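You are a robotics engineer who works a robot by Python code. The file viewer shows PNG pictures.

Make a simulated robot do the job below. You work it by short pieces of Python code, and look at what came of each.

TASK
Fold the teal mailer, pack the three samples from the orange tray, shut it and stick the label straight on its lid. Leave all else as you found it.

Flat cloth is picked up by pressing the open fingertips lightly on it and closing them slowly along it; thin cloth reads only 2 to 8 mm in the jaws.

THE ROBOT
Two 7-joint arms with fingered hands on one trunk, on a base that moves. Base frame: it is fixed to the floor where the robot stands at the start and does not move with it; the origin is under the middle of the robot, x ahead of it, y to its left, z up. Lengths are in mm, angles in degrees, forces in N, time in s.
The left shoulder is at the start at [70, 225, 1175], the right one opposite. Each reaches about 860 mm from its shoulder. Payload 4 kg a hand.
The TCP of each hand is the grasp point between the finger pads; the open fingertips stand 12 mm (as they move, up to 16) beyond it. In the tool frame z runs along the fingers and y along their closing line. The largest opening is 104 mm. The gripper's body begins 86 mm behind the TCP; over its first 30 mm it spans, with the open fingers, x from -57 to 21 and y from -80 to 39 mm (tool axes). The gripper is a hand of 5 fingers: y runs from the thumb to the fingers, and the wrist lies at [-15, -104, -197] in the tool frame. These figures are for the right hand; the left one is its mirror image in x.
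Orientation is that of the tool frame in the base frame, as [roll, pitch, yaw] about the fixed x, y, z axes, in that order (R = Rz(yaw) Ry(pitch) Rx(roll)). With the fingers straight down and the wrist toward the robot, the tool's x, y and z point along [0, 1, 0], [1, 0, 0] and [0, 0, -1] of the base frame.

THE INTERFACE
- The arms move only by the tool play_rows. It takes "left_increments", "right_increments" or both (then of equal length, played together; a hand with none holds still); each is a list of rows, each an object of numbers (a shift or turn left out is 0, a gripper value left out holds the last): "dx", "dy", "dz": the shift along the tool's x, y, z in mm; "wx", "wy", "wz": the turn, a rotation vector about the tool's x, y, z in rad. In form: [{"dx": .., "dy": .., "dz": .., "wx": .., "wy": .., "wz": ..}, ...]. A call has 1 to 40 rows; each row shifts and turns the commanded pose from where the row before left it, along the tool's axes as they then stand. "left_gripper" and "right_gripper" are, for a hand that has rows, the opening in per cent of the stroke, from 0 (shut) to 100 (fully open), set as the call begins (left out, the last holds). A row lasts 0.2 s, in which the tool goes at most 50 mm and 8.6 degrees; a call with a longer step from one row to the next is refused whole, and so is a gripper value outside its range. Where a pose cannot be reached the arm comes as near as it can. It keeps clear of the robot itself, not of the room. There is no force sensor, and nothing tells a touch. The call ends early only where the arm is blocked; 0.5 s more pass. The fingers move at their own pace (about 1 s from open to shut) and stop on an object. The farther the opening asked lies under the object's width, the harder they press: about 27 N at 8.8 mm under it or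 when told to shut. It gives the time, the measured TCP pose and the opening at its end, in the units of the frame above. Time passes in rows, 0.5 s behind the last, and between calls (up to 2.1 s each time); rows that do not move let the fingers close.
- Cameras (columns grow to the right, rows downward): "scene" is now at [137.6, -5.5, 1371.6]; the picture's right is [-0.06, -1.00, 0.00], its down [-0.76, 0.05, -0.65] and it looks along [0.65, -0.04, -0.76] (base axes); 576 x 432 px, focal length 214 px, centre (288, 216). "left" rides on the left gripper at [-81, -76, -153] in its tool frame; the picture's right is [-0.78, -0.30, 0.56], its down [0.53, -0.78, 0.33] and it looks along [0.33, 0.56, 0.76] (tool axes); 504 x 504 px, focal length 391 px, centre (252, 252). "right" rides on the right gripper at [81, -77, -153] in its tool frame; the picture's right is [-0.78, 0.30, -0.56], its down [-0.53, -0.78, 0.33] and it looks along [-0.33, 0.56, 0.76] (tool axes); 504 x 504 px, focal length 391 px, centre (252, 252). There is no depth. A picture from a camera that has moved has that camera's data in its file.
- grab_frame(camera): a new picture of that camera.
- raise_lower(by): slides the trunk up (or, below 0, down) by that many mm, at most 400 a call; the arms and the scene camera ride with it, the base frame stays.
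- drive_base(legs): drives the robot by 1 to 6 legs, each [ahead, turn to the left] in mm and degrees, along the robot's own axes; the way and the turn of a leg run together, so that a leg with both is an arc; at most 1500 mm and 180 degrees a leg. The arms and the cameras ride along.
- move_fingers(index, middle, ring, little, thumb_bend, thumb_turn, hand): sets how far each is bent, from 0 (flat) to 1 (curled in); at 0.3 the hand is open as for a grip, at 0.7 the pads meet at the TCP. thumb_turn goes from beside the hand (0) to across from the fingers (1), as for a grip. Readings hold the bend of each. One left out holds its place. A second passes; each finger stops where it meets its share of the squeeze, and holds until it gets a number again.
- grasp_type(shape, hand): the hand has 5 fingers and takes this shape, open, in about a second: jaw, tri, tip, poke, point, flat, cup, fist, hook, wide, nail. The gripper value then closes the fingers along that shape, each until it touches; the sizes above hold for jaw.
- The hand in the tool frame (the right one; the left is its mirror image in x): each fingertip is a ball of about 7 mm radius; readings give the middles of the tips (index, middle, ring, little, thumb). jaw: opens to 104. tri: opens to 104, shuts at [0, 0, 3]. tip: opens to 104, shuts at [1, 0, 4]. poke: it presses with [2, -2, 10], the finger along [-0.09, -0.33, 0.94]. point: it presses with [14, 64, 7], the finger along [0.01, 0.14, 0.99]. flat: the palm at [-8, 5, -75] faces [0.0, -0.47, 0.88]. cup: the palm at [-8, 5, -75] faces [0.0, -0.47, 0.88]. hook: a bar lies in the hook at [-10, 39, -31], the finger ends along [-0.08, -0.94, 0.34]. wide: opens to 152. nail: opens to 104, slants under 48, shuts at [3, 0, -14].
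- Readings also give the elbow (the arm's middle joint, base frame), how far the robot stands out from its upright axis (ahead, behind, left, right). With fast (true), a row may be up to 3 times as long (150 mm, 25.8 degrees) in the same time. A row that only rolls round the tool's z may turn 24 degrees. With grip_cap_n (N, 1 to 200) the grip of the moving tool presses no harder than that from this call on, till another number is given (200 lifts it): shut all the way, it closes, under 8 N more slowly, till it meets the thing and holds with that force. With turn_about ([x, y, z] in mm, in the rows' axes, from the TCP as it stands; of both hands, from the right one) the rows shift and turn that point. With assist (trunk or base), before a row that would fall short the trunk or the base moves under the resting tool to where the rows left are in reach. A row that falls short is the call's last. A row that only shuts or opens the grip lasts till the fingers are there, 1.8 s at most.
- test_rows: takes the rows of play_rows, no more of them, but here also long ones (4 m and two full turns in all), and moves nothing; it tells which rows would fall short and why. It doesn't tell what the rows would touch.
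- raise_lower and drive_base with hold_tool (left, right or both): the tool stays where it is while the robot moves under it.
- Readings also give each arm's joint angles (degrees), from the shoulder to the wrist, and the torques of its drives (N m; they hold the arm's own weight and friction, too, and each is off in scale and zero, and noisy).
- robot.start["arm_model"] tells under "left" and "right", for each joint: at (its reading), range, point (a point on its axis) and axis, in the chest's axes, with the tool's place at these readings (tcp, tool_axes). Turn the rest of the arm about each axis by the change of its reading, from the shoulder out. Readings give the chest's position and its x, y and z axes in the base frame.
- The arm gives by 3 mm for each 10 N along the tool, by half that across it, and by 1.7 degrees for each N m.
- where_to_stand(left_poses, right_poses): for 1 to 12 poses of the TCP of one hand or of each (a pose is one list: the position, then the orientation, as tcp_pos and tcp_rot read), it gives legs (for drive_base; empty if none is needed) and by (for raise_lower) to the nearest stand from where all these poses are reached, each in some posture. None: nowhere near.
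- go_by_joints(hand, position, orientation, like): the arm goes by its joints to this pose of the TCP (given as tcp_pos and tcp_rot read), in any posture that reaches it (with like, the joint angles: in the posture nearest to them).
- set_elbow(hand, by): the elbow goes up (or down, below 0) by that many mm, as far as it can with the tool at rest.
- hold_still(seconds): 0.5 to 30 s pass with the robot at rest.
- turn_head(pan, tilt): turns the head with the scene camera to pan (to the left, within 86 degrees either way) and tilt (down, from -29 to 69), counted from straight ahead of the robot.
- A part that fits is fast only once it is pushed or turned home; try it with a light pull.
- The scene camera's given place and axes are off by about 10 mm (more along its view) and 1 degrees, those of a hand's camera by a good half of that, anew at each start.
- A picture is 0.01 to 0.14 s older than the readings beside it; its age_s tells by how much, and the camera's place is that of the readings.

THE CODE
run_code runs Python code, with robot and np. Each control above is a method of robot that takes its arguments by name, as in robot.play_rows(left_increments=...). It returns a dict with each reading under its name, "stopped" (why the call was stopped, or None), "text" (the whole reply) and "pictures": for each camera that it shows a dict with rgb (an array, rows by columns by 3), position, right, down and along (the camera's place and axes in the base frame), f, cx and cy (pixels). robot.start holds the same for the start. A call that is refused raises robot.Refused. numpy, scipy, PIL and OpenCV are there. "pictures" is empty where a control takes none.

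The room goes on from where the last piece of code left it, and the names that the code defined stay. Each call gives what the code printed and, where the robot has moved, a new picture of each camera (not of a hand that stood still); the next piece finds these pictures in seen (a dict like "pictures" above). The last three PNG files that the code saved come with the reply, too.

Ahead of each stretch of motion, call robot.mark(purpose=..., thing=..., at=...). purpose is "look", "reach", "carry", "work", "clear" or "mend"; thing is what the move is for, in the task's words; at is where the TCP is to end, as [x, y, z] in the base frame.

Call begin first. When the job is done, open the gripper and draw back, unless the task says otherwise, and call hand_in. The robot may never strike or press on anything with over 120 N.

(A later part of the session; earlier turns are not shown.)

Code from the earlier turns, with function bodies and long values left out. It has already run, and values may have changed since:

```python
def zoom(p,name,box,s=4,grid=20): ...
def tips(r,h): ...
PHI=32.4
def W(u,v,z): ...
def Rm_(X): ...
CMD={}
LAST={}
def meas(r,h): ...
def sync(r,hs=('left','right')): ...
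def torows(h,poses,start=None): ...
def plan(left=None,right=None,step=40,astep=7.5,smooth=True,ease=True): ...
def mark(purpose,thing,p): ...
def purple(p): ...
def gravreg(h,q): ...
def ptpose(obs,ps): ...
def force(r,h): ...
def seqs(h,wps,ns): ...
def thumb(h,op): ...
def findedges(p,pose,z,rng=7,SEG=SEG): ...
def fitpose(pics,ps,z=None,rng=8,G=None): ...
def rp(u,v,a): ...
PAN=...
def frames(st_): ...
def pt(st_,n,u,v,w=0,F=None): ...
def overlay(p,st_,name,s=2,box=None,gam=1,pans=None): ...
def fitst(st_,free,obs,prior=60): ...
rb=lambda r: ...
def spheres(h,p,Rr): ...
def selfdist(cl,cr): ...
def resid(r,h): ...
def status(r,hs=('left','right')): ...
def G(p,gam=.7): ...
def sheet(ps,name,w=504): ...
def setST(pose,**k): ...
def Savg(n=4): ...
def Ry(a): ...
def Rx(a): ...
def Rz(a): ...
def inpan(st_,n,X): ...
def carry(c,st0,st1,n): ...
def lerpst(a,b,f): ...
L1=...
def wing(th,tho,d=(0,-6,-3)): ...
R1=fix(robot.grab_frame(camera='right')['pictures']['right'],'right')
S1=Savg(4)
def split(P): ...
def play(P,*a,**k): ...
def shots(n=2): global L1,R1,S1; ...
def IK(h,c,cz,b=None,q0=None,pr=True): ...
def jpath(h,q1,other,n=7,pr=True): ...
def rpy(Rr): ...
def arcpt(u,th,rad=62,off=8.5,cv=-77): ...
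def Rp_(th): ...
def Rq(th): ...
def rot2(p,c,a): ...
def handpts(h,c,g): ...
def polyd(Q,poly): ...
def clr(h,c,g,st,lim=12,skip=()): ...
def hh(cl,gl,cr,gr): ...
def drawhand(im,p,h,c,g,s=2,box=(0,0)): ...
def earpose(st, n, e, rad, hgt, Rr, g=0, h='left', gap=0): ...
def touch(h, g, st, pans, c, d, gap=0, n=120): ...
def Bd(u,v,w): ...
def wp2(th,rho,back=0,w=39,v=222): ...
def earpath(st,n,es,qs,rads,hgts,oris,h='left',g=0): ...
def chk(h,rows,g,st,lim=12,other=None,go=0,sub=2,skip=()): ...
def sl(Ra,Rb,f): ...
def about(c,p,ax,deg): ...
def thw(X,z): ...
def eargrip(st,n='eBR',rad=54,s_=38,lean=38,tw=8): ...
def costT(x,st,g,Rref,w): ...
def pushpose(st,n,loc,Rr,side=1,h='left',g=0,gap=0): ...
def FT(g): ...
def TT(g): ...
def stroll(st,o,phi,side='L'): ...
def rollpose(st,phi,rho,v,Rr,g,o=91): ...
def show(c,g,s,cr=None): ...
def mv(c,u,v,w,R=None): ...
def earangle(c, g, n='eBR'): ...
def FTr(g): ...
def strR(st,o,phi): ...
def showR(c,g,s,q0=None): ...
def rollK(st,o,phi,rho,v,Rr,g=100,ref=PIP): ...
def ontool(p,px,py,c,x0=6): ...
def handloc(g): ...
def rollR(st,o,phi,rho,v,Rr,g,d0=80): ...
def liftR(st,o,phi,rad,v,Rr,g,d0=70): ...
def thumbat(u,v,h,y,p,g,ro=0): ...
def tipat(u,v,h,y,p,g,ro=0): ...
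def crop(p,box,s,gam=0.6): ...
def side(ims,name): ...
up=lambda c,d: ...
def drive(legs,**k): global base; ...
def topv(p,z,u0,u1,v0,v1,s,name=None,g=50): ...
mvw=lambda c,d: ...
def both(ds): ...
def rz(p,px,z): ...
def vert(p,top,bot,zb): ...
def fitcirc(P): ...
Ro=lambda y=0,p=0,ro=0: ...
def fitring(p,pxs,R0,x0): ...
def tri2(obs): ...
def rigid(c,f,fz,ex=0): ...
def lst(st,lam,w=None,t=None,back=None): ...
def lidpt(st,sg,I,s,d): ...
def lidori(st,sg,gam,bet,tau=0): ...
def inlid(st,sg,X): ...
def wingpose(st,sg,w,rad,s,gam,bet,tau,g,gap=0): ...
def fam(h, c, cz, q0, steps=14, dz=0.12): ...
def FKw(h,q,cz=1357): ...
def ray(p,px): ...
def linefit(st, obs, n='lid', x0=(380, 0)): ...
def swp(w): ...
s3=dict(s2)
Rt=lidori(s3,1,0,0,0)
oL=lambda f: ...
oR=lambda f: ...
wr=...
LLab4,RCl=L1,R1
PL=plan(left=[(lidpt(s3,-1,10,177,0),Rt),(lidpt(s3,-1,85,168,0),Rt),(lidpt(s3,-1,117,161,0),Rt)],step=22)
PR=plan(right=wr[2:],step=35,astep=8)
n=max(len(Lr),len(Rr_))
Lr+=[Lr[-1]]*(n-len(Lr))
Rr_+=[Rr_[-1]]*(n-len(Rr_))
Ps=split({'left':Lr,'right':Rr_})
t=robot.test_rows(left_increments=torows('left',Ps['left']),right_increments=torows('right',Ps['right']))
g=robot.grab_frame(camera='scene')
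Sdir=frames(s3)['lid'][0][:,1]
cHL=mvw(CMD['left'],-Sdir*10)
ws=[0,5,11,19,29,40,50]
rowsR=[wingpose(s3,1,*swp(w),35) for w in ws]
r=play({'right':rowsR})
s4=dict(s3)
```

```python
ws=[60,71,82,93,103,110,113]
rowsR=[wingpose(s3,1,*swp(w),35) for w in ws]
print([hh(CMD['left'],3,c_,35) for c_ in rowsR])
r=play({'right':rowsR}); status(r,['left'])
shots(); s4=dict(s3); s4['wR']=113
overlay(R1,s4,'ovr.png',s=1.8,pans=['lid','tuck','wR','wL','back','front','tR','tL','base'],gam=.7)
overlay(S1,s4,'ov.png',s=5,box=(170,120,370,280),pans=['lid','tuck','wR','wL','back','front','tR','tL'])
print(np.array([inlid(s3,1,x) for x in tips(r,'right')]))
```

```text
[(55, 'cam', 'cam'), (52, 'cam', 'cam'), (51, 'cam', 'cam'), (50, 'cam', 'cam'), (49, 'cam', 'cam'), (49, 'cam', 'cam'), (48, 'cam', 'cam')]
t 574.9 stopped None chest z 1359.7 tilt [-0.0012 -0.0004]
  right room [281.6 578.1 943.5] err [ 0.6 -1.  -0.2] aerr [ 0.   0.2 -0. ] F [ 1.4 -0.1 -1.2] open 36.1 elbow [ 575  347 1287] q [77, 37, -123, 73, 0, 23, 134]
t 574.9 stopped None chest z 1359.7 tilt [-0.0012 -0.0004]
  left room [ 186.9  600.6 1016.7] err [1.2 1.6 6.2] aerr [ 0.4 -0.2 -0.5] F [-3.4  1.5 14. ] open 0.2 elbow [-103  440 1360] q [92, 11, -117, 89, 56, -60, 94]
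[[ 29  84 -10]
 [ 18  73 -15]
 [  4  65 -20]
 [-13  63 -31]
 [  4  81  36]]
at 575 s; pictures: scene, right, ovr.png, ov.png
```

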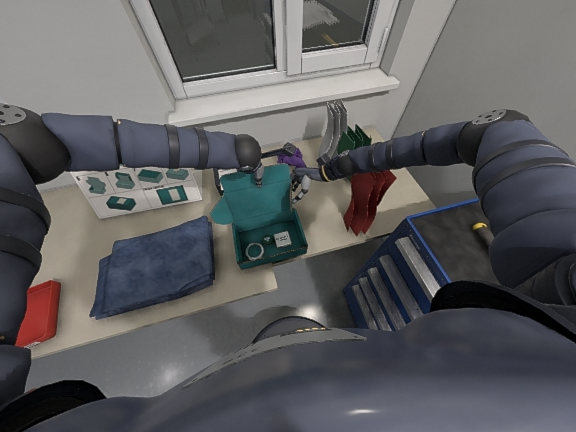

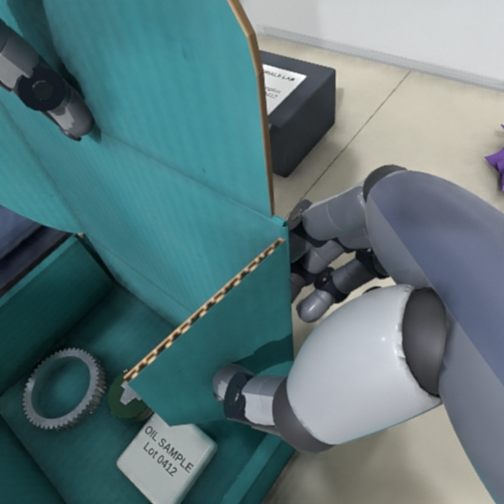

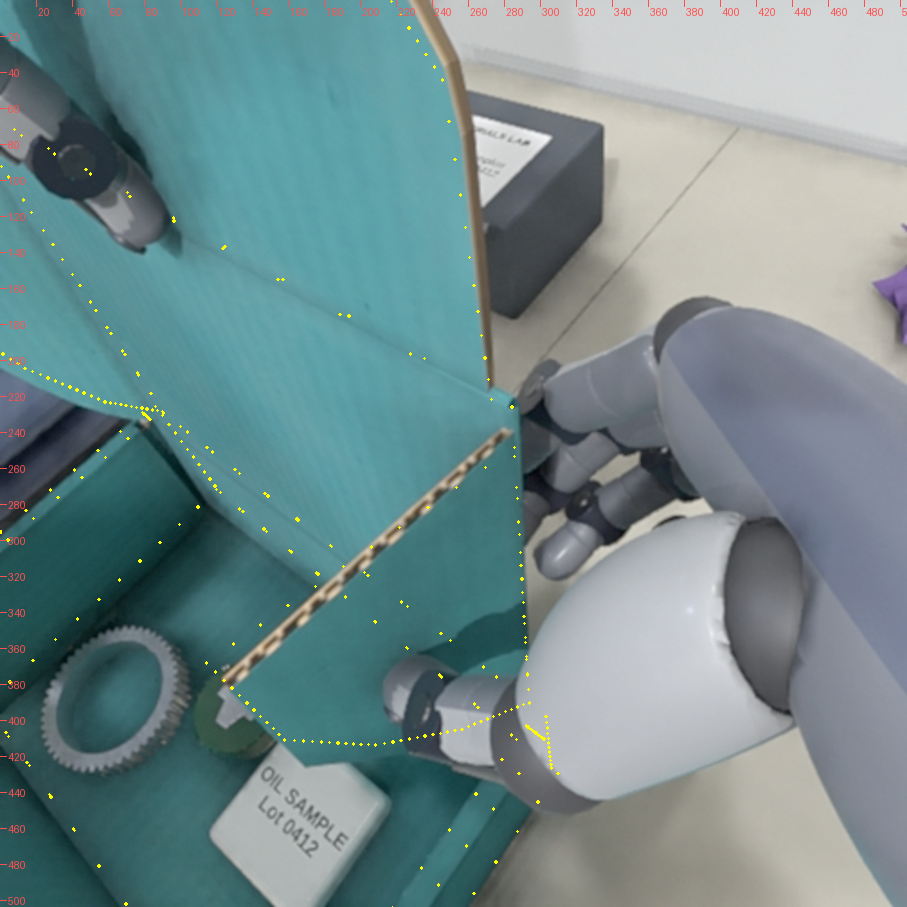

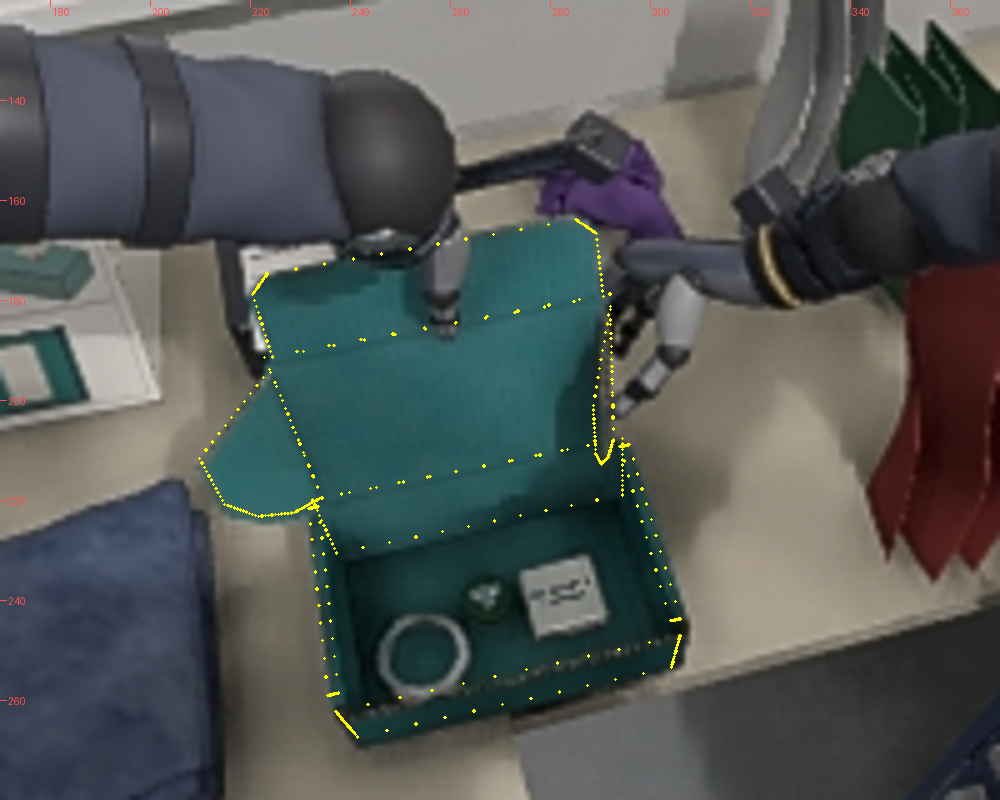

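```python
def onpan(p,st,n,px,w=0):
    a,d=ray(p,px); a_=inpan(st,n,a); d_=d@frames(st)[n][0]; k=(w-a_[2])/d_[2]; return (a_+k*d_)[:2].round(1)
s5=fitst(s3,['wL'],[(LLab4,('wL',-177,275),(301,453)),(LLab4,('wL',-110.5,297),(331,331))])
for px in [(331,331),(301,453),(342,449),(365,425),(385,398),(398,378),(405,368)]: print(px,onpan(LLab4,s5,'wL',px))
for px in [(283,239),(125,380),(173,425),(205,423)]: print(px,onpan(R1,s4,'wR',px,-1.5))
for px in [(174,320),(103,366),(130,376),(170,385),(210,389)]: print(px,onpan(RCl,s3,'wR',px,1.5))
zoom(LLab4,'z1.png',(280,300,440,470),5,20)
X,rr,nm=handpts('left',meas(LAST['r'],'left'),3)
for x,r_,n_ in zip(X,rr,nm): print(n_,r_,inlid(s3,-1,x),end='; ')
```

```text
{'wL': 38.7} res [ 0.2 -0.3  4.6  1.2]
(331, 331) [-110.9  302.5]
(301, 453) [-177.1  275.1]
(342, 449) [-178.6  215.3]
(365, 425) [-162.2  190. ]
(385, 398) [-140.8  170.8]
(398, 378) [-123.7  159.7]
(405, 368) [-114.6  152.6]
(283, 239) [112.  304.4]
(125, 380) [176.7 267.1]
(173, 425) [176.1 205.2]
(205, 423) [163.8 185.8]
(174, 320) [106.5 307.6]
(103, 366) [116.2 153.5]
(130, 376) [136.2 164.2]
(170, 385) [158.  195.7]
(210, 389) [171.  234.6]
th0 18.0 [113 249  21]; th0 16.333333333333336 [113 234  22]; th0 14.666666666666668 [113 219  24]; th1 13.0 [113 203  26]; th1 11.833333333333334 [113 194  23]; th1 10.666666666666668 [113 185  21]; th2 9.5 [113 176  18]; th2 8.833333333333334 [113 169  14]; th2 8.166666666666668 [113 162  11]; thT 7.5 [113 154   8]; palm 18.0 [113 245 -11]; palm 20.0 [113 260  17]; palm 18.0 [ 95 245 -12]; palm 20.0 [ 95 260  17]; palm 18.0 [ 77 245 -12]; palm 20.0 [ 77 260  16]; flange 34.0 [ 97 282  49]; flange2 34.0 [ 97 318  76]; wrist 52.0 [ 97 354 103]; cam 26.0 [193 310  77]; camarm 10.0 [147 317  79]; idx0 12.0 [119 231 -34]; idx0 11.5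 [119 215 -34]; idx0 11.0 [119 200 -34]; idx1 10.5 [119 184 -33]; idx1 9.833333333333334 [119 177 -29]; idx1 9.166666666666666 [119 171 -25]; idx2 8.5 [119 164 -21]; idx2 8.0 [119 160 -17]; idx2 7.5 [119 157 -14]; idxT 7.0 [119 153 -10]; mid0 12.0 [102 232 -35]; mid0 11.5 [102 216 -34]; mid0 11.0 [102 200 -34]; mid1 10.5 [102 185 -34]; mid1 9.833333333333334 [102 178 -29]; mid1 9.166666666666666 [102 171 -25]; mid2 8.5 [102 164 -21]; mid2 8.0 [102 160 -18]; mid2 7.5 [102 157 -14]; midT 7.0 [102 153 -11]; ring0 12.0 [ 86 234 -34]; ring0 11.5 [ 86 218 -34]; ring0 11.0 [ 86 203 -34]; ring1 10.5 [ 86 188 -34]; ring1 9.833333333333334 [ 86 181 -30]; ring1 9.166666666666666 [ 86 174 -26]; ring2 8.5 [ 86 168 -22]; ring2 8.0 [ 86 164 -18]; ring2 7.5 [ 86 161 -15]; ringT 7.0 [ 86 157 -12]; lit0 12.0 [ 71 235 -30]; lit0 11.5 [ 71 222 -31]; lit0 11.0 [ 71 209 -32]; lit1 10.5 [ 71 196 -33]; lit1 9.833333333333334 [ 71 190 -30]; lit1 9.166666666666666 [ 71 184 -26]; lit2 8.5 [ 71 178 -23]; lit2 8.0 [ 71 175 -20]; lit2 7.5 [ 71 172 -17]; litT 7.0 [ 71 169 -14];
at 575 s; pictures: z1.png
```

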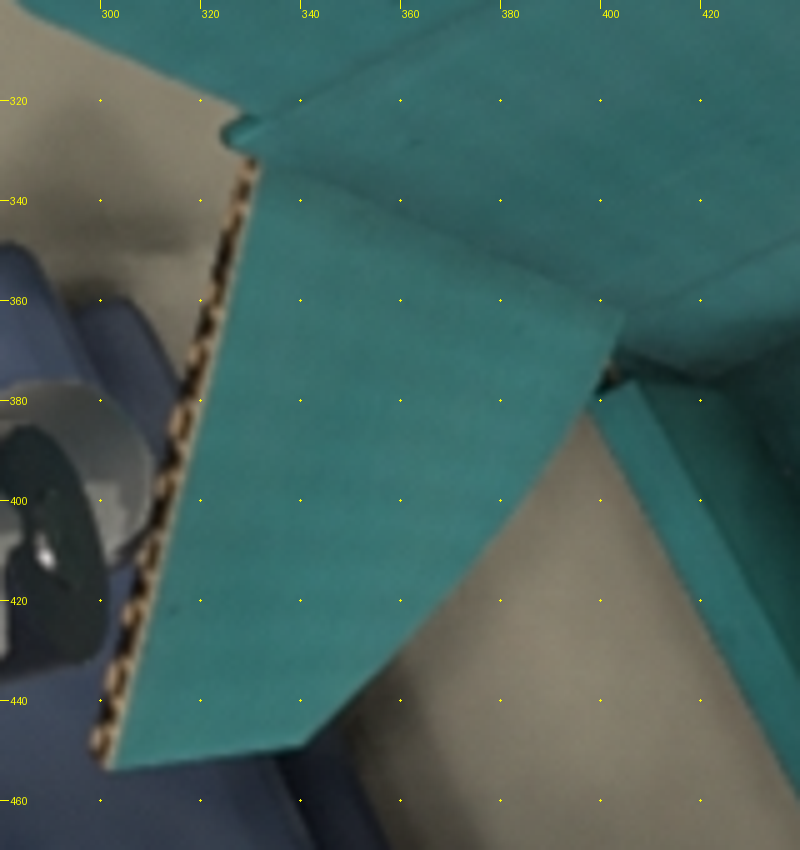

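```python
for n,sg in (('wL',-1),('wR',1)):
    o=[(110.5,159),(135,168),(160,190),(177,212),(177,274),(110.5,300)]
    PAN[n]=PAN[n][:3]+([(sg*a,b) for a,b in o],)
s4['wL']=39
Ml=frames(s4)['lid'][0]; Ud,Sd,Dd=Ml.T
cM=meas(LAST['r'],'left'); c0=CMD['left']; off=c0[0]-cM[0]
Hp=pt(s4,'lid',0,307,0.5)
def tuckpose(a,pre=1):
    c_=about(cM,Hp,Ud,a); return (c_[0]+off*pre,about(c0,Hp,Ud,a)[1])
print(Rm_(tuckpose(80)[1][:,2]).round(2))
As=[3,8,15,22,30,38,46,54,62,70,77,82,85]
rowsT=[tuckpose(a,1-0.5*a/85) for a in As]
q=np.array(LAST['r']['left_joint angles'])
for a,c_ in zip(As,rowsT):
    st={**s4,'tuck':max(0,a-18)}; print(a,clr('left',c_,0,st,25,skip=('tuck','lid')),hh(c_,0,CMD['right'],35),Rm_(c_[0]+c_[1]@[15,-104,-197]).round(),end=' '); q=IK('left',c_,1360,q0=q)
t=robot.test_rows(left_increments=torows('left',split({'left':rowsT})['left'])); print(t['text'][:400])
```

```text
[ 0.04  0.97 -0.25]
3 {} (48, 'cam', 'cam') [ 167.  501. 1211.] left [83, 15, -108, 91, 45, -68, 92] e 0.0 elbow [-119  436 1315] wrist [ 167  500 1211]
8 {} (48, 'cam', 'cam') [ 166.  483. 1202.] left [77, 17, -102, 94, 34, -73, 93] e 0.0 elbow [-129  429 1284] wrist [ 166  483 1202]
15 {} (51, 'cam', 'cam') [ 165.  460. 1187.] left [72, 18, -99, 97, 22, -77, 94] e 0.0 elbow [-135  420 1257] wrist [ 165  460 1187]
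22 {} (57, 'cam', 'cam') [ 164.  439. 1169.] left [66, 18, -97, 100, 10, -81, 95] e 0.0 elbow [-139  408 1228] wrist [ 164  439 1169]
30 {} (66, 'cam', 'cam') [ 163.  418. 1146.] left [59, 19, -94, 101, -5, -83, 94] e 0.0 elbow [-142  389 1195] wrist [ 163  418 1146]
38 {} (78, 'cam', 'cam') [ 163.  400. 1120.] left [51, 19, -90, 101, -20, -83, 93] e 0.0 elbow [-143  364 1159] wrist [ 163  400 1120]
46 {} (84, 'idxT', 'idx1') [ 162.  387. 1091.] left [43, 18, -86, 99, -35, -80, 92] e 0.0 elbow [-142  335 1126] wrist [ 162  386 1091]
54 {} (85, 'idxT', 'idx1') [ 162.  377. 1062.] left [36, 17, -82, 96, -49, -77, 94] e 0.0 elbow [-138  307 1102] wrist [ 162  376 1061]
62 {} (84, 'thT', 'idx2') [ 162.  371. 1031.] left [31, 16, -79, 91, -63, -74, 99] e 0.0 elbow [-132  285 1085] wrist [ 162  371 1030]
70 {} (84, 'thT', 'idx2') [162. 370. 999.] left [27, 14, -78, 85, -76, -73, 105] e 0.0 elbow [-123  269 1074] wrist [162 370 999]
77 {} (84, 'thT', 'idx2') [162. 373. 972.] left [25, 12, -76, 79, -87, -74, 112] e 0.0 elbow [-112  260 1067] wrist [162 373 971]
82 {} (83, 'thT', 'idx2') [162. 377. 953.] left [24, 10, -75, 73, -94, -76, 117] e 0.0 elbow [-102  255 1064] wrist [162 377 952]
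85 {} (83, 'th2', 'idxT') [162. 380. 941.] left [24, 9, -74, 70, -99, -77, 120] e 0.0 elbow [ -94  253 1062] wrist [162 380 941]
every row is in reach
left fingertips at the last pose, as now bent (base frame): [[606.0, 155.0, 1012.0], [599.0, 170.0, 1013.0], [586.0, 181.0, 1013.0], [569.0, 187.0, 1015.0], [600.0, 158.0, 1002.0]]
at 575 s; pictures: scene
```

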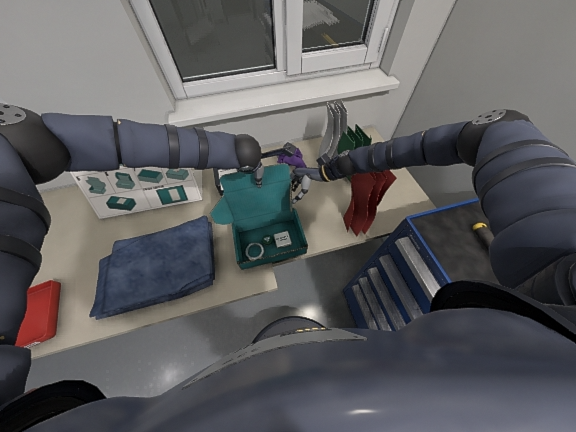

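```python
mark('work','tuck flap of the teal mailer',tuckpose(88,.5)[0])
r=play({'left':rowsT[:7]}); status(r,['right'])
shots(); s5={**s4,'tuck':30}
overlay(R1,s5,'ovr.png',s=1.8,pans=['lid','tuck','wR','wL','back','front','tR','tL','base'],gam=.7)
overlay(S1,s5,'ov.png',s=5,box=(170,120,370,280),pans=['lid','tuck','wR','wL','back','front','tR','tL'])
```

```text
t 577.0 stopped None chest z 1359.3 tilt [-0.001  -0.0004]
  left room [ 186.2  594.  1017.7] err [ 0.3 -0.1  5.3] aerr [-0.3  0.4 -0.4] F [-1.8  0.8  7.1] open 0.2 elbow [-107  418 1245] q [72, 12, -119, 99, -11, -92, 118]
t 577.0 stopped None chest z 1359.3 tilt [-0.001  -0.0004]
  right room [282.1 578.3 943.2] err [ 1.  -0.8 -0.5] aerr [ 0.1  0.2 -0.1] F [ 0.4  0.8 -1.6] open 36.6 elbow [ 575  347 1287] q [77, 37, -123, 74, 0, 23, 134]
at 577 s; pictures: scene, left, ovr.png, ov.png
```

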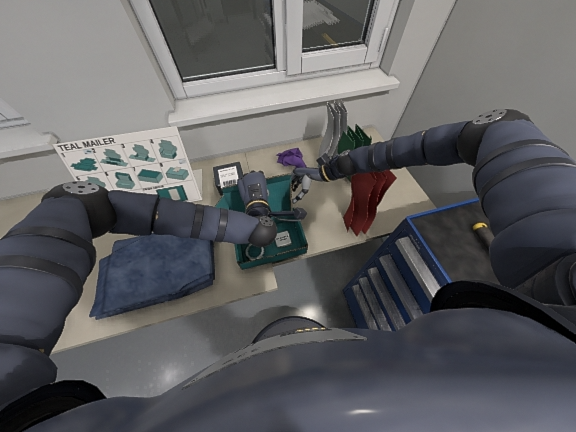

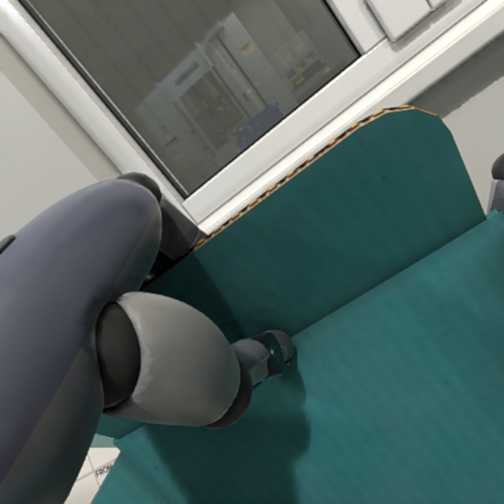

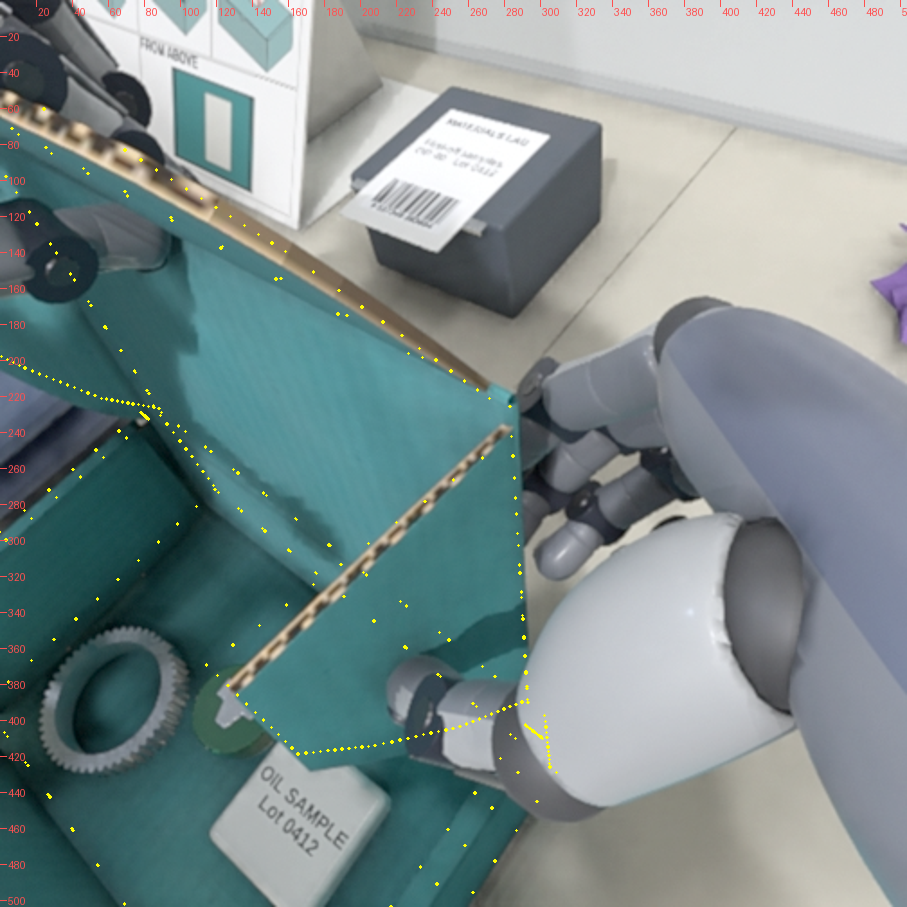

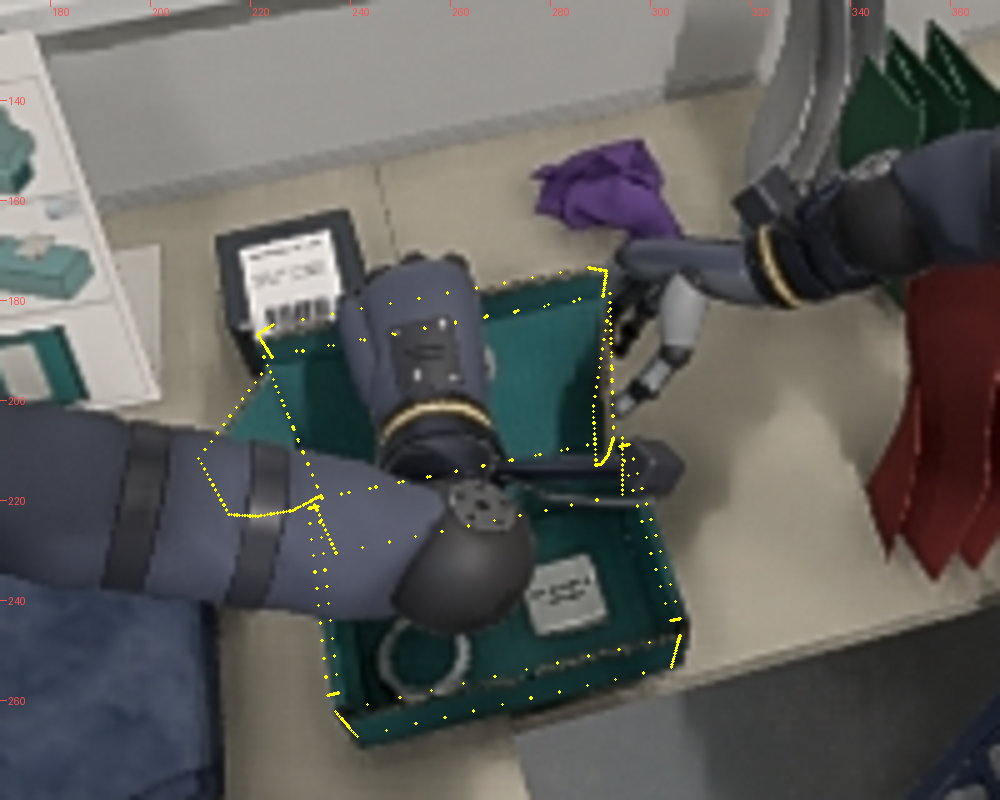

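```python
zoom(R1,'z1.png',(40,190,320,440),3.5,20); zoom(S1,'z2.png',(225,225,315,280),10,10)
```

```text
at 577 s; pictures: z1.png, z2.png
```

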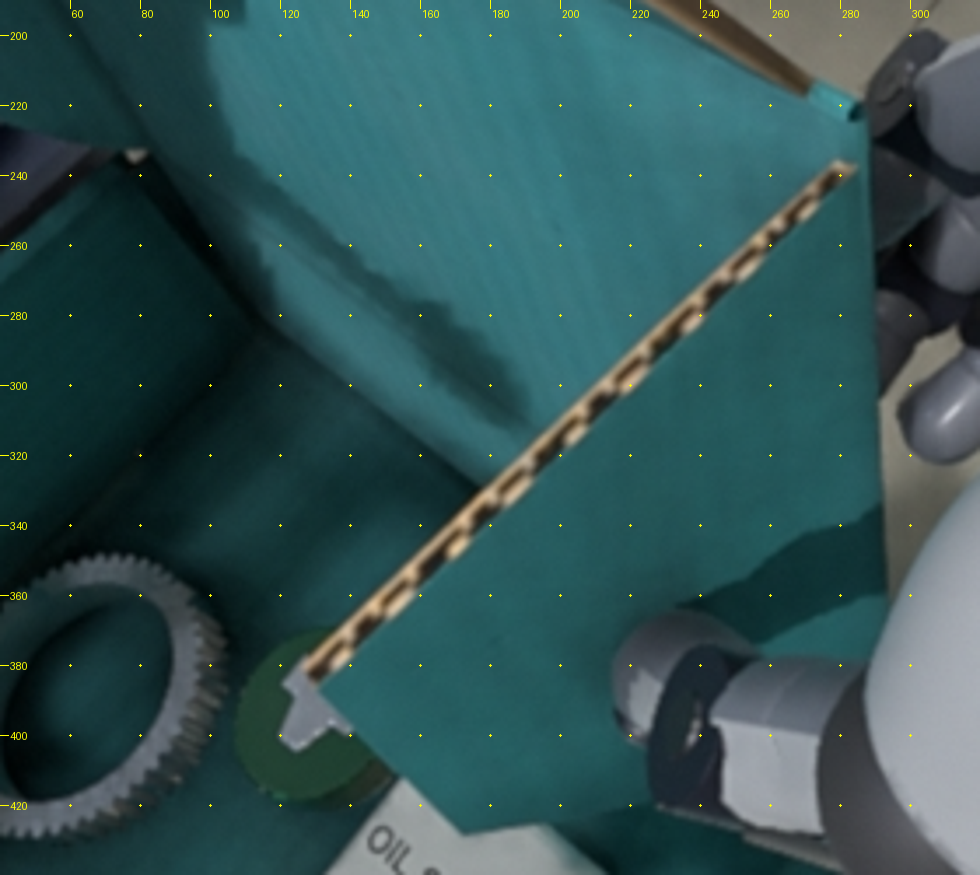

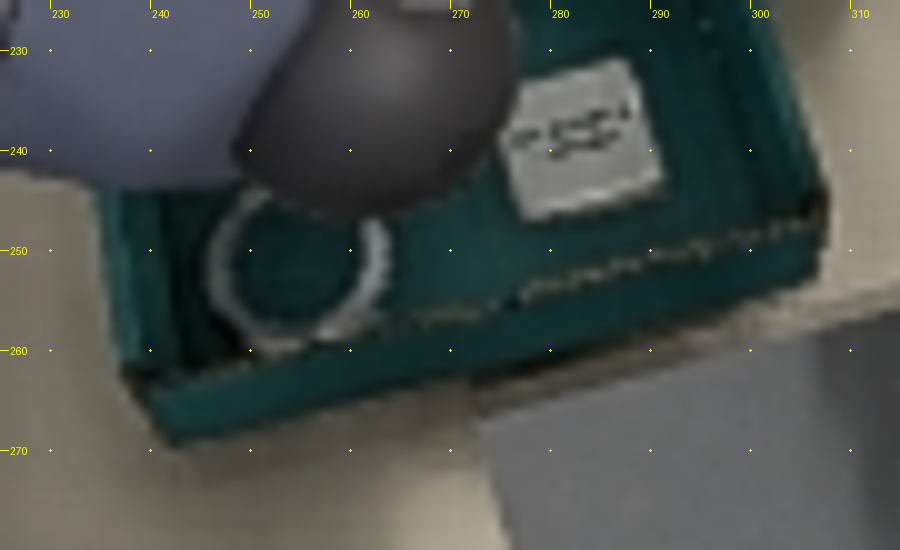

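```python
obs=[(R1,('wR',110.5,300),(282,238)),(R1,('lid',110.5,307),(284,222)),(R1,('wR',177,274),(128,382)),(R1,('base',-112.8,77,1.5),(114,284)),(R1,('tL',-206,73.5),(77,238)),
(S1,('base',-121,-77),(241.5,269.5)),(S1,('base',121,-77),(306.5,253)),(S1,('tL',-199,-73.7),(237,261.5)),(S1,('tR',199,-73.7),(307.5,243.5)),(L1,('lid',110.5,307),(499,213))]
s6=fitst({**s5,'lid':0,'back':85.4},['u','v','a','back','wR'],obs)
print(np.array([inlid(s6,-1,x) for x in tips(LAST['r'],'left')])); print(np.array([inlid(s6,1,x) for x in tips(LAST['r'],'right')]))
pose=np.array([*W(s6['u'],s6['v'],0)[:2],s6['a']+PHI])
def lam_of(st): return 180-st['back']-st['lid']
def stl(st,lam,back=None):
    b=st['back'] if back is None else back
    return {**st,'back':b,'lid':180-lam-b}
l0=lam_of(s6); print(l0)
seq=[(l0-2,46),(l0-6,41),(84,34),(78,27),(73,21),(71,17),(75,14),(80,11),(83,9)]
RL,RR=[],[]
for lam,a in seq:
    b=min(90.5,180-lam) if lam<l0 else s6['back']; b=max(b,s6['back'])
    if (lam,a) in seq[-2:]: b=89
    st=stl(s6,lam,b); Sd_=frames(st)['lid'][0][:,1]
    cl=carry(tuckpose(a,0.85 if (lam,a) not in seq[-3:] else {75:.7,80:.4,83:.1}[lam]),s6,st,'lid'); cr=carry(CMD['right'],s6,st,'lid')
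    RL.append(cl);RR.append(cr); print(round(lam),a,round(b,1),Rm_(cl[0]).round(),Rm_(cr[0]).round(),hh(cl,0,cr,31),clr('right',cr,31,{**st,'wR':115},15,skip=('wR','lid')))
Ps=split({'left':RL,'right':RR})
t=robot.test_rows(left_increments=torows('left',Ps['left']),right_increments=torows('right',Ps['right'])); print(t['text'][:200])
```

```text
{'u': 181.8, 'v': 502.4, 'a': -0.2, 'back': 85.8, 'wR': 107.7} res [ 1.3 -2.9 -1.8 -1.3 -3.1  0.5  2.7 -3.8 -3.   0.8  0.5  0.1 -0.2 -0.2
  0.1 -0.3 -0.2 -0.1  1.8 -3. ]
[[121 158  -2]
 [104 157  -5]
 [ 86 162  -2]
 [ 73 171   6]
 [115 150   7]]
[[ 26  84  -8]
 [ 15  72 -13]
 [  1  64 -17]
 [-17  63 -28]
 [  3  81  38]]
94.2
92 46 87.8 [ 186.  586. 1012.] [281. 573. 944.] (84, 'idxT', 'idx1') {}
88 41 90.5 [ 186.  572. 1012.] [281. 564. 943.] (83, 'cam', 'cam') {}
84 34 90.5 [ 186.  562. 1012.] [281. 558. 942.] (72, 'cam', 'cam') {}
78 27 90.5 [ 186.  547. 1009.] [281. 549. 939.] (62, 'cam', 'cam') {}
73 21 90.5 [ 186.  535. 1006.] [281. 543. 936.] (56, 'cam', 'cam') {}
71 17 90.5 [ 186.  530. 1005.] [281. 540. 935.] (52, 'cam', 'cam') {}
75 14 90.5 [ 186.  540. 1009.] [281. 545. 937.] (51, 'cam', 'cam') {}
80 11 89 [ 186.  556. 1013.] [281. 554. 940.] (49, 'cam', 'cam') {}
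83 9 89 [ 187.  564. 1016.] [281. 559. 941.] (49, 'cam', 'cam') {}
every row is in reach
left fingertips at the last pose, as now bent (base frame): [[584.0, 141.0, 1013.0], [576.0, 156.0, 1012.0], [567.0, 170.0, 1017.0], [559.0, 180.0, 1030.0], [571.0, 139.0, 1012.0
at 577 s; pictures: scene
```

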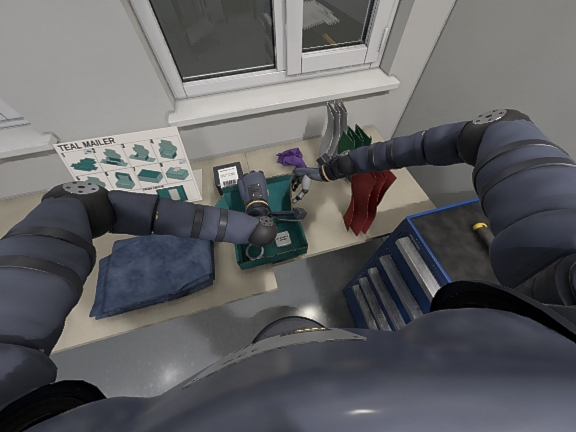

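```python
mark('work','lid of the teal mailer',RL[5][0])
r=play({'left':RL[:6],'right':RR[:6]},rg=30)
shots(); s7={**stl(s6,71,90.5),'tuck':3,'wR':113}
overlay(R1,s7,'ovr.png',s=1.8,pans=['lid','tuck','wR','wL','back','front','tR','tL','base'],gam=.7)
overlay(S1,s7,'ov.png',s=5,box=(170,120,370,280),pans=['lid','tuck','wR','wL','back','front','tR','tL'])
```

```text
t 578.8 stopped None chest z 1356.6 tilt [-0.0009 -0.0001]
  left room [ 186.5  528.5 1009.1] err [ 0.9 -1.4  4.4] aerr [ 0.3  0.  -0.6] F [-2.   0.5  7.7] open 0.2 elbow [-118  409 1220] q [67, 13, -116, 109, -11, -99, 113]
  right room [283.3 539.6 935.7] err [ 2.4 -0.5  0.8] aerr [-0.1 -0.1 -0.2] F [-0.2  3.9 -0.4] open 31.2 elbow [ 630  257 1209] q [51, 50, -91, 90, -6, 8, 102]
at 579 s; pictures: scene, right, left, ovr.png, ov.png
```

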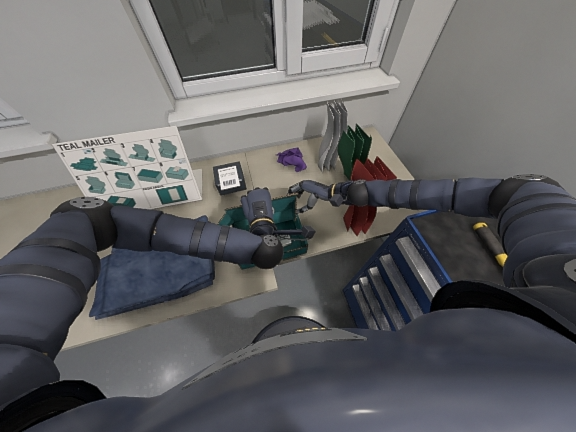

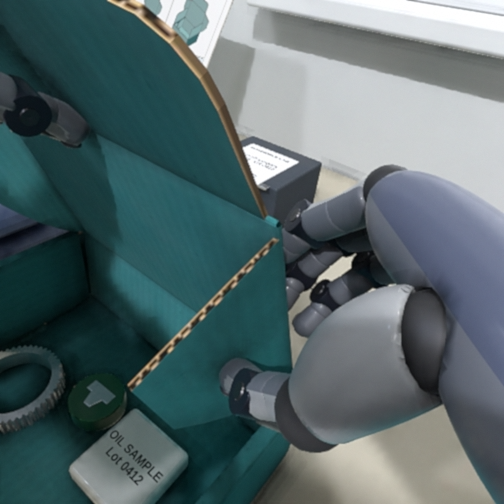

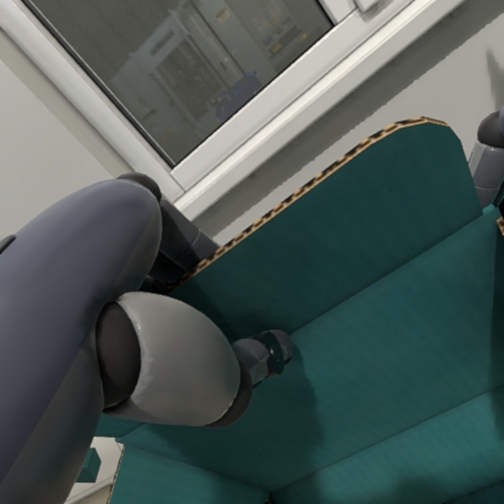

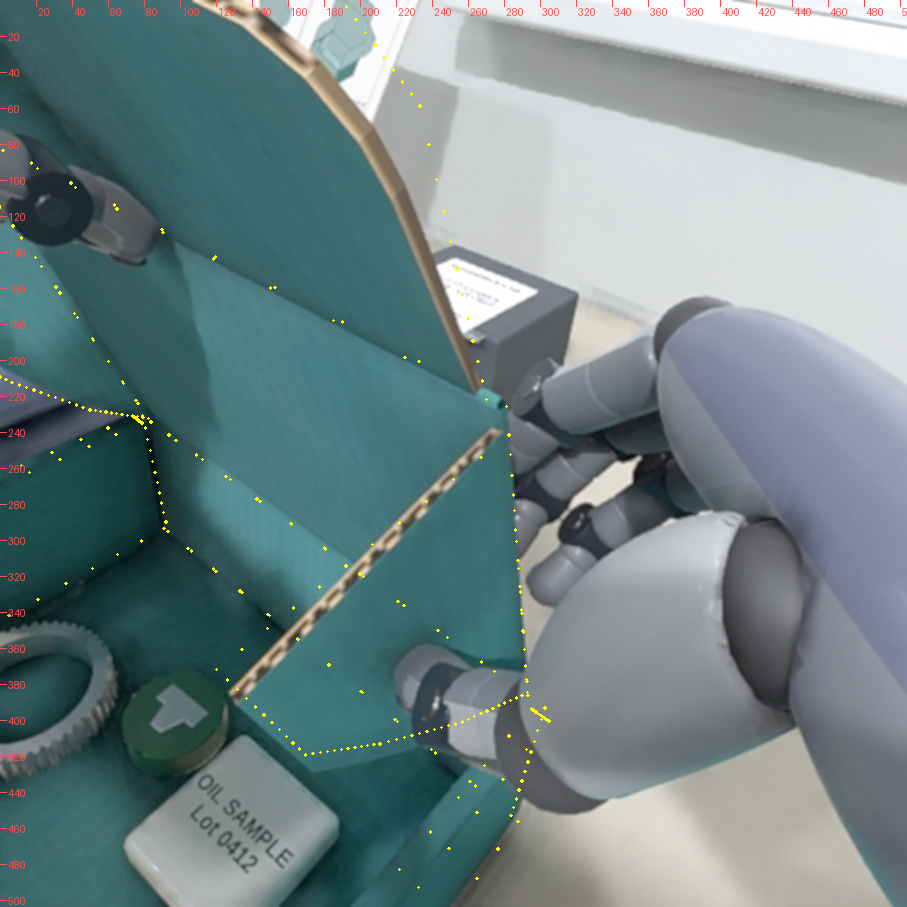

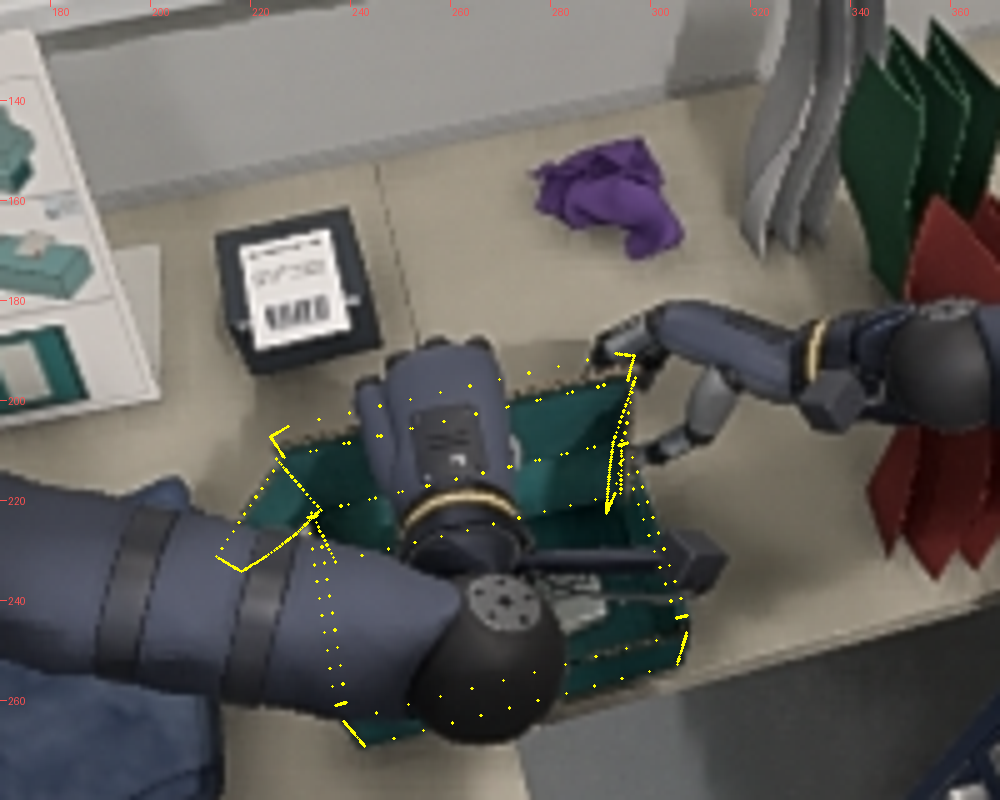

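```python
s8={**stl(s6,83,89),'tuck':3,'wR':113,'wL':39}
cz=1357
Rt8=lidori(s8,-1,0,0,0)
cA=RL[-1]; cA=(lidpt(s8,-1,116,163,2),sl(Rt8,cA[1],.5))
cPreL=(lidpt(s8,-1,-30,180,2),Rt8); qPre=IK('left',cPreL,cz,q0=[80,35,-110,110,30,-75,95])
cW0=wingpose(s8,-1,*swp(39),34,gap=7); qW=IK('left',cW0,cz,q0=[70,40,-115,85,-4,15,130])
oL=lambda f:FKw('left',qPre*(1-f)+qW*f,cz)[1]
wl=[(lidpt(s8,-1,80,169,2),Rt8),cPreL,(lidpt(s8,-1,-50,182,-4),oL(.25)),(lidpt(s8,-1,-52,168,-16),oL(.5)),(lidpt(s8,-1,-42,130,-24),oL(.78)),cW0]
sv=dict(CMD); CMD['left']=cA; PL=plan(left=wl,step=35,astep=8); chk('left',PL['left'],34,s8,14,other=RR[-1],go=31); CMD.update(sv)
sw=[wingpose(s8,-1,*swp(w),34) for w in (45,57,69,81,93,103,110)]
allL=RL[6:8]+[cA]+PL['left']+sw; allR=RR[6:]+[RR[-1]]*(len(allL)-3)
Ps=split({'left':allL,'right':allR})
t=robot.test_rows(left_increments=torows('left',Ps['left']),right_increments=torows('right',Ps['right'])); print(t['text'][:300])
```

```text
left [76, 44, -101, 120, 26, -75, 93] e 0.0 elbow [-270  367 1293] wrist [  26  430 1221]
left [83, 44, -129, 88, 5, 3, 126] e 0.0 elbow [-274  368 1314] wrist [-114  524 1097]
0 [ -9  56 243] {'tuck': (13, 'idxT')} (64, 'cam', 'cam') wrist [ 157  423 1201]
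1 [-40  56 247] {'tuck': (13, 'idxT')} (93, 'cam', 'cam') wrist [ 126  431 1211]
2 [-72  55 251] {'tuck': (13, 'midT')} (123, 'cam', 'cam') wrist [  95  431 1214]
3 [-103   55  254] {'tuck': (14, 'idxT')} (153, 'cam', 'cam') wrist [  63  430 1218]
4 [-132   55  257] {} (181, 'cam', 'cam') wrist [  34  431 1221]
5 [-151   58  259] {} (218, 'cam', 'cam') wrist [  -7  432 1218]
6 [-160   64  256] {} (237, 'idxT', 'idx2') wrist [ -42  440 1210]
7 [-161   72  246] {} (234, 'idxT', 'idx2') wrist [ -69  456 1193]
8 [-157   81  227] {} (224, 'idxT', 'idx2') wrist [ -88  480 1171]
9 [-153   83  200] {} (213, 'idxT', 'idxT') wrist [-101  502 1142]
10 [-151   80  170] {'wL': (9, 'thT')} (207, 'idxT', 'idxT') wrist [-110  517 1112]
11 [-151   77  156] {'wL': (6, 'thT')} (205, 'idxT', 'idxT') wrist [-114  524 1097]
every row is in reach
left fingertips at the last pose, as now bent (base frame): [[523.0, 222.0, 942.0], [523.0, 236.0, 930.0], [521.0, 252.0, 925.0], [519.0, 270.0, 926.0], [512.0, 226.0, 939.0]]
right fingertips at the last pose, as now bent (base frame): [[631.0, 85.0, 943.0], [641.0, 76.0, 933.
at 579 s; pictures: scene
```

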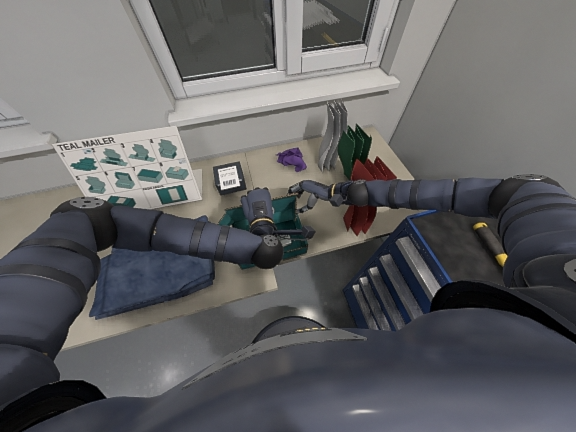

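```python
mark('work','lid of the teal mailer',RL[-1][0])
r=play({'left':RL[6:],'right':RR[6:]},quiet=True)
mark('reach','left lid wing of the teal mailer',cW0[0])
r=play({'left':[RL[-1],cA]+PL['left'][:5]},lg=34); status(r,['right'])
shots()
overlay(R1,s8,'ovr.png',s=1.8,pans=['lid','tuck','wR','wL','back','front','tR','tL','base'],gam=.7)
overlay(L1,s8,'ovl.png',s=1.8,pans=['lid','tuck','wR','wL','back','front','tR','tL','base'],gam=.7)
overlay(S1,s8,'ov.png',s=5,box=(170,120,370,280),pans=['lid','tuck','wR','wL','back','front','tR','tL'])
```

```text
t 583.5 stopped None chest z 1357.7 tilt [ 0.0006 -0.0004]
  left room [  52.9  559.8 1035.4] err [ 3.1  1.8 -2.3] aerr [ 0.1 -0.1 -0.2] F [-0.5 -0.3  1.1] open 34.0 elbow [-259  371 1290] q [76, 42, -100, 118, 26, -75, 93]
t 583.5 stopped None chest z 1357.7 tilt [ 0.0006 -0.0004]
  right room [284.4 557.1 940. ] err [ 3.5 -1.4 -1.2] aerr [-0.2  0.1 -0. ] F [0.4 0.8 0.9] open 30.0 elbow [ 612  306 1263] q [69, 45, -111, 84, -2, 13, 119]
at 584 s; pictures: scene, right, left, ovr.png, ovl.png, ov.png
```

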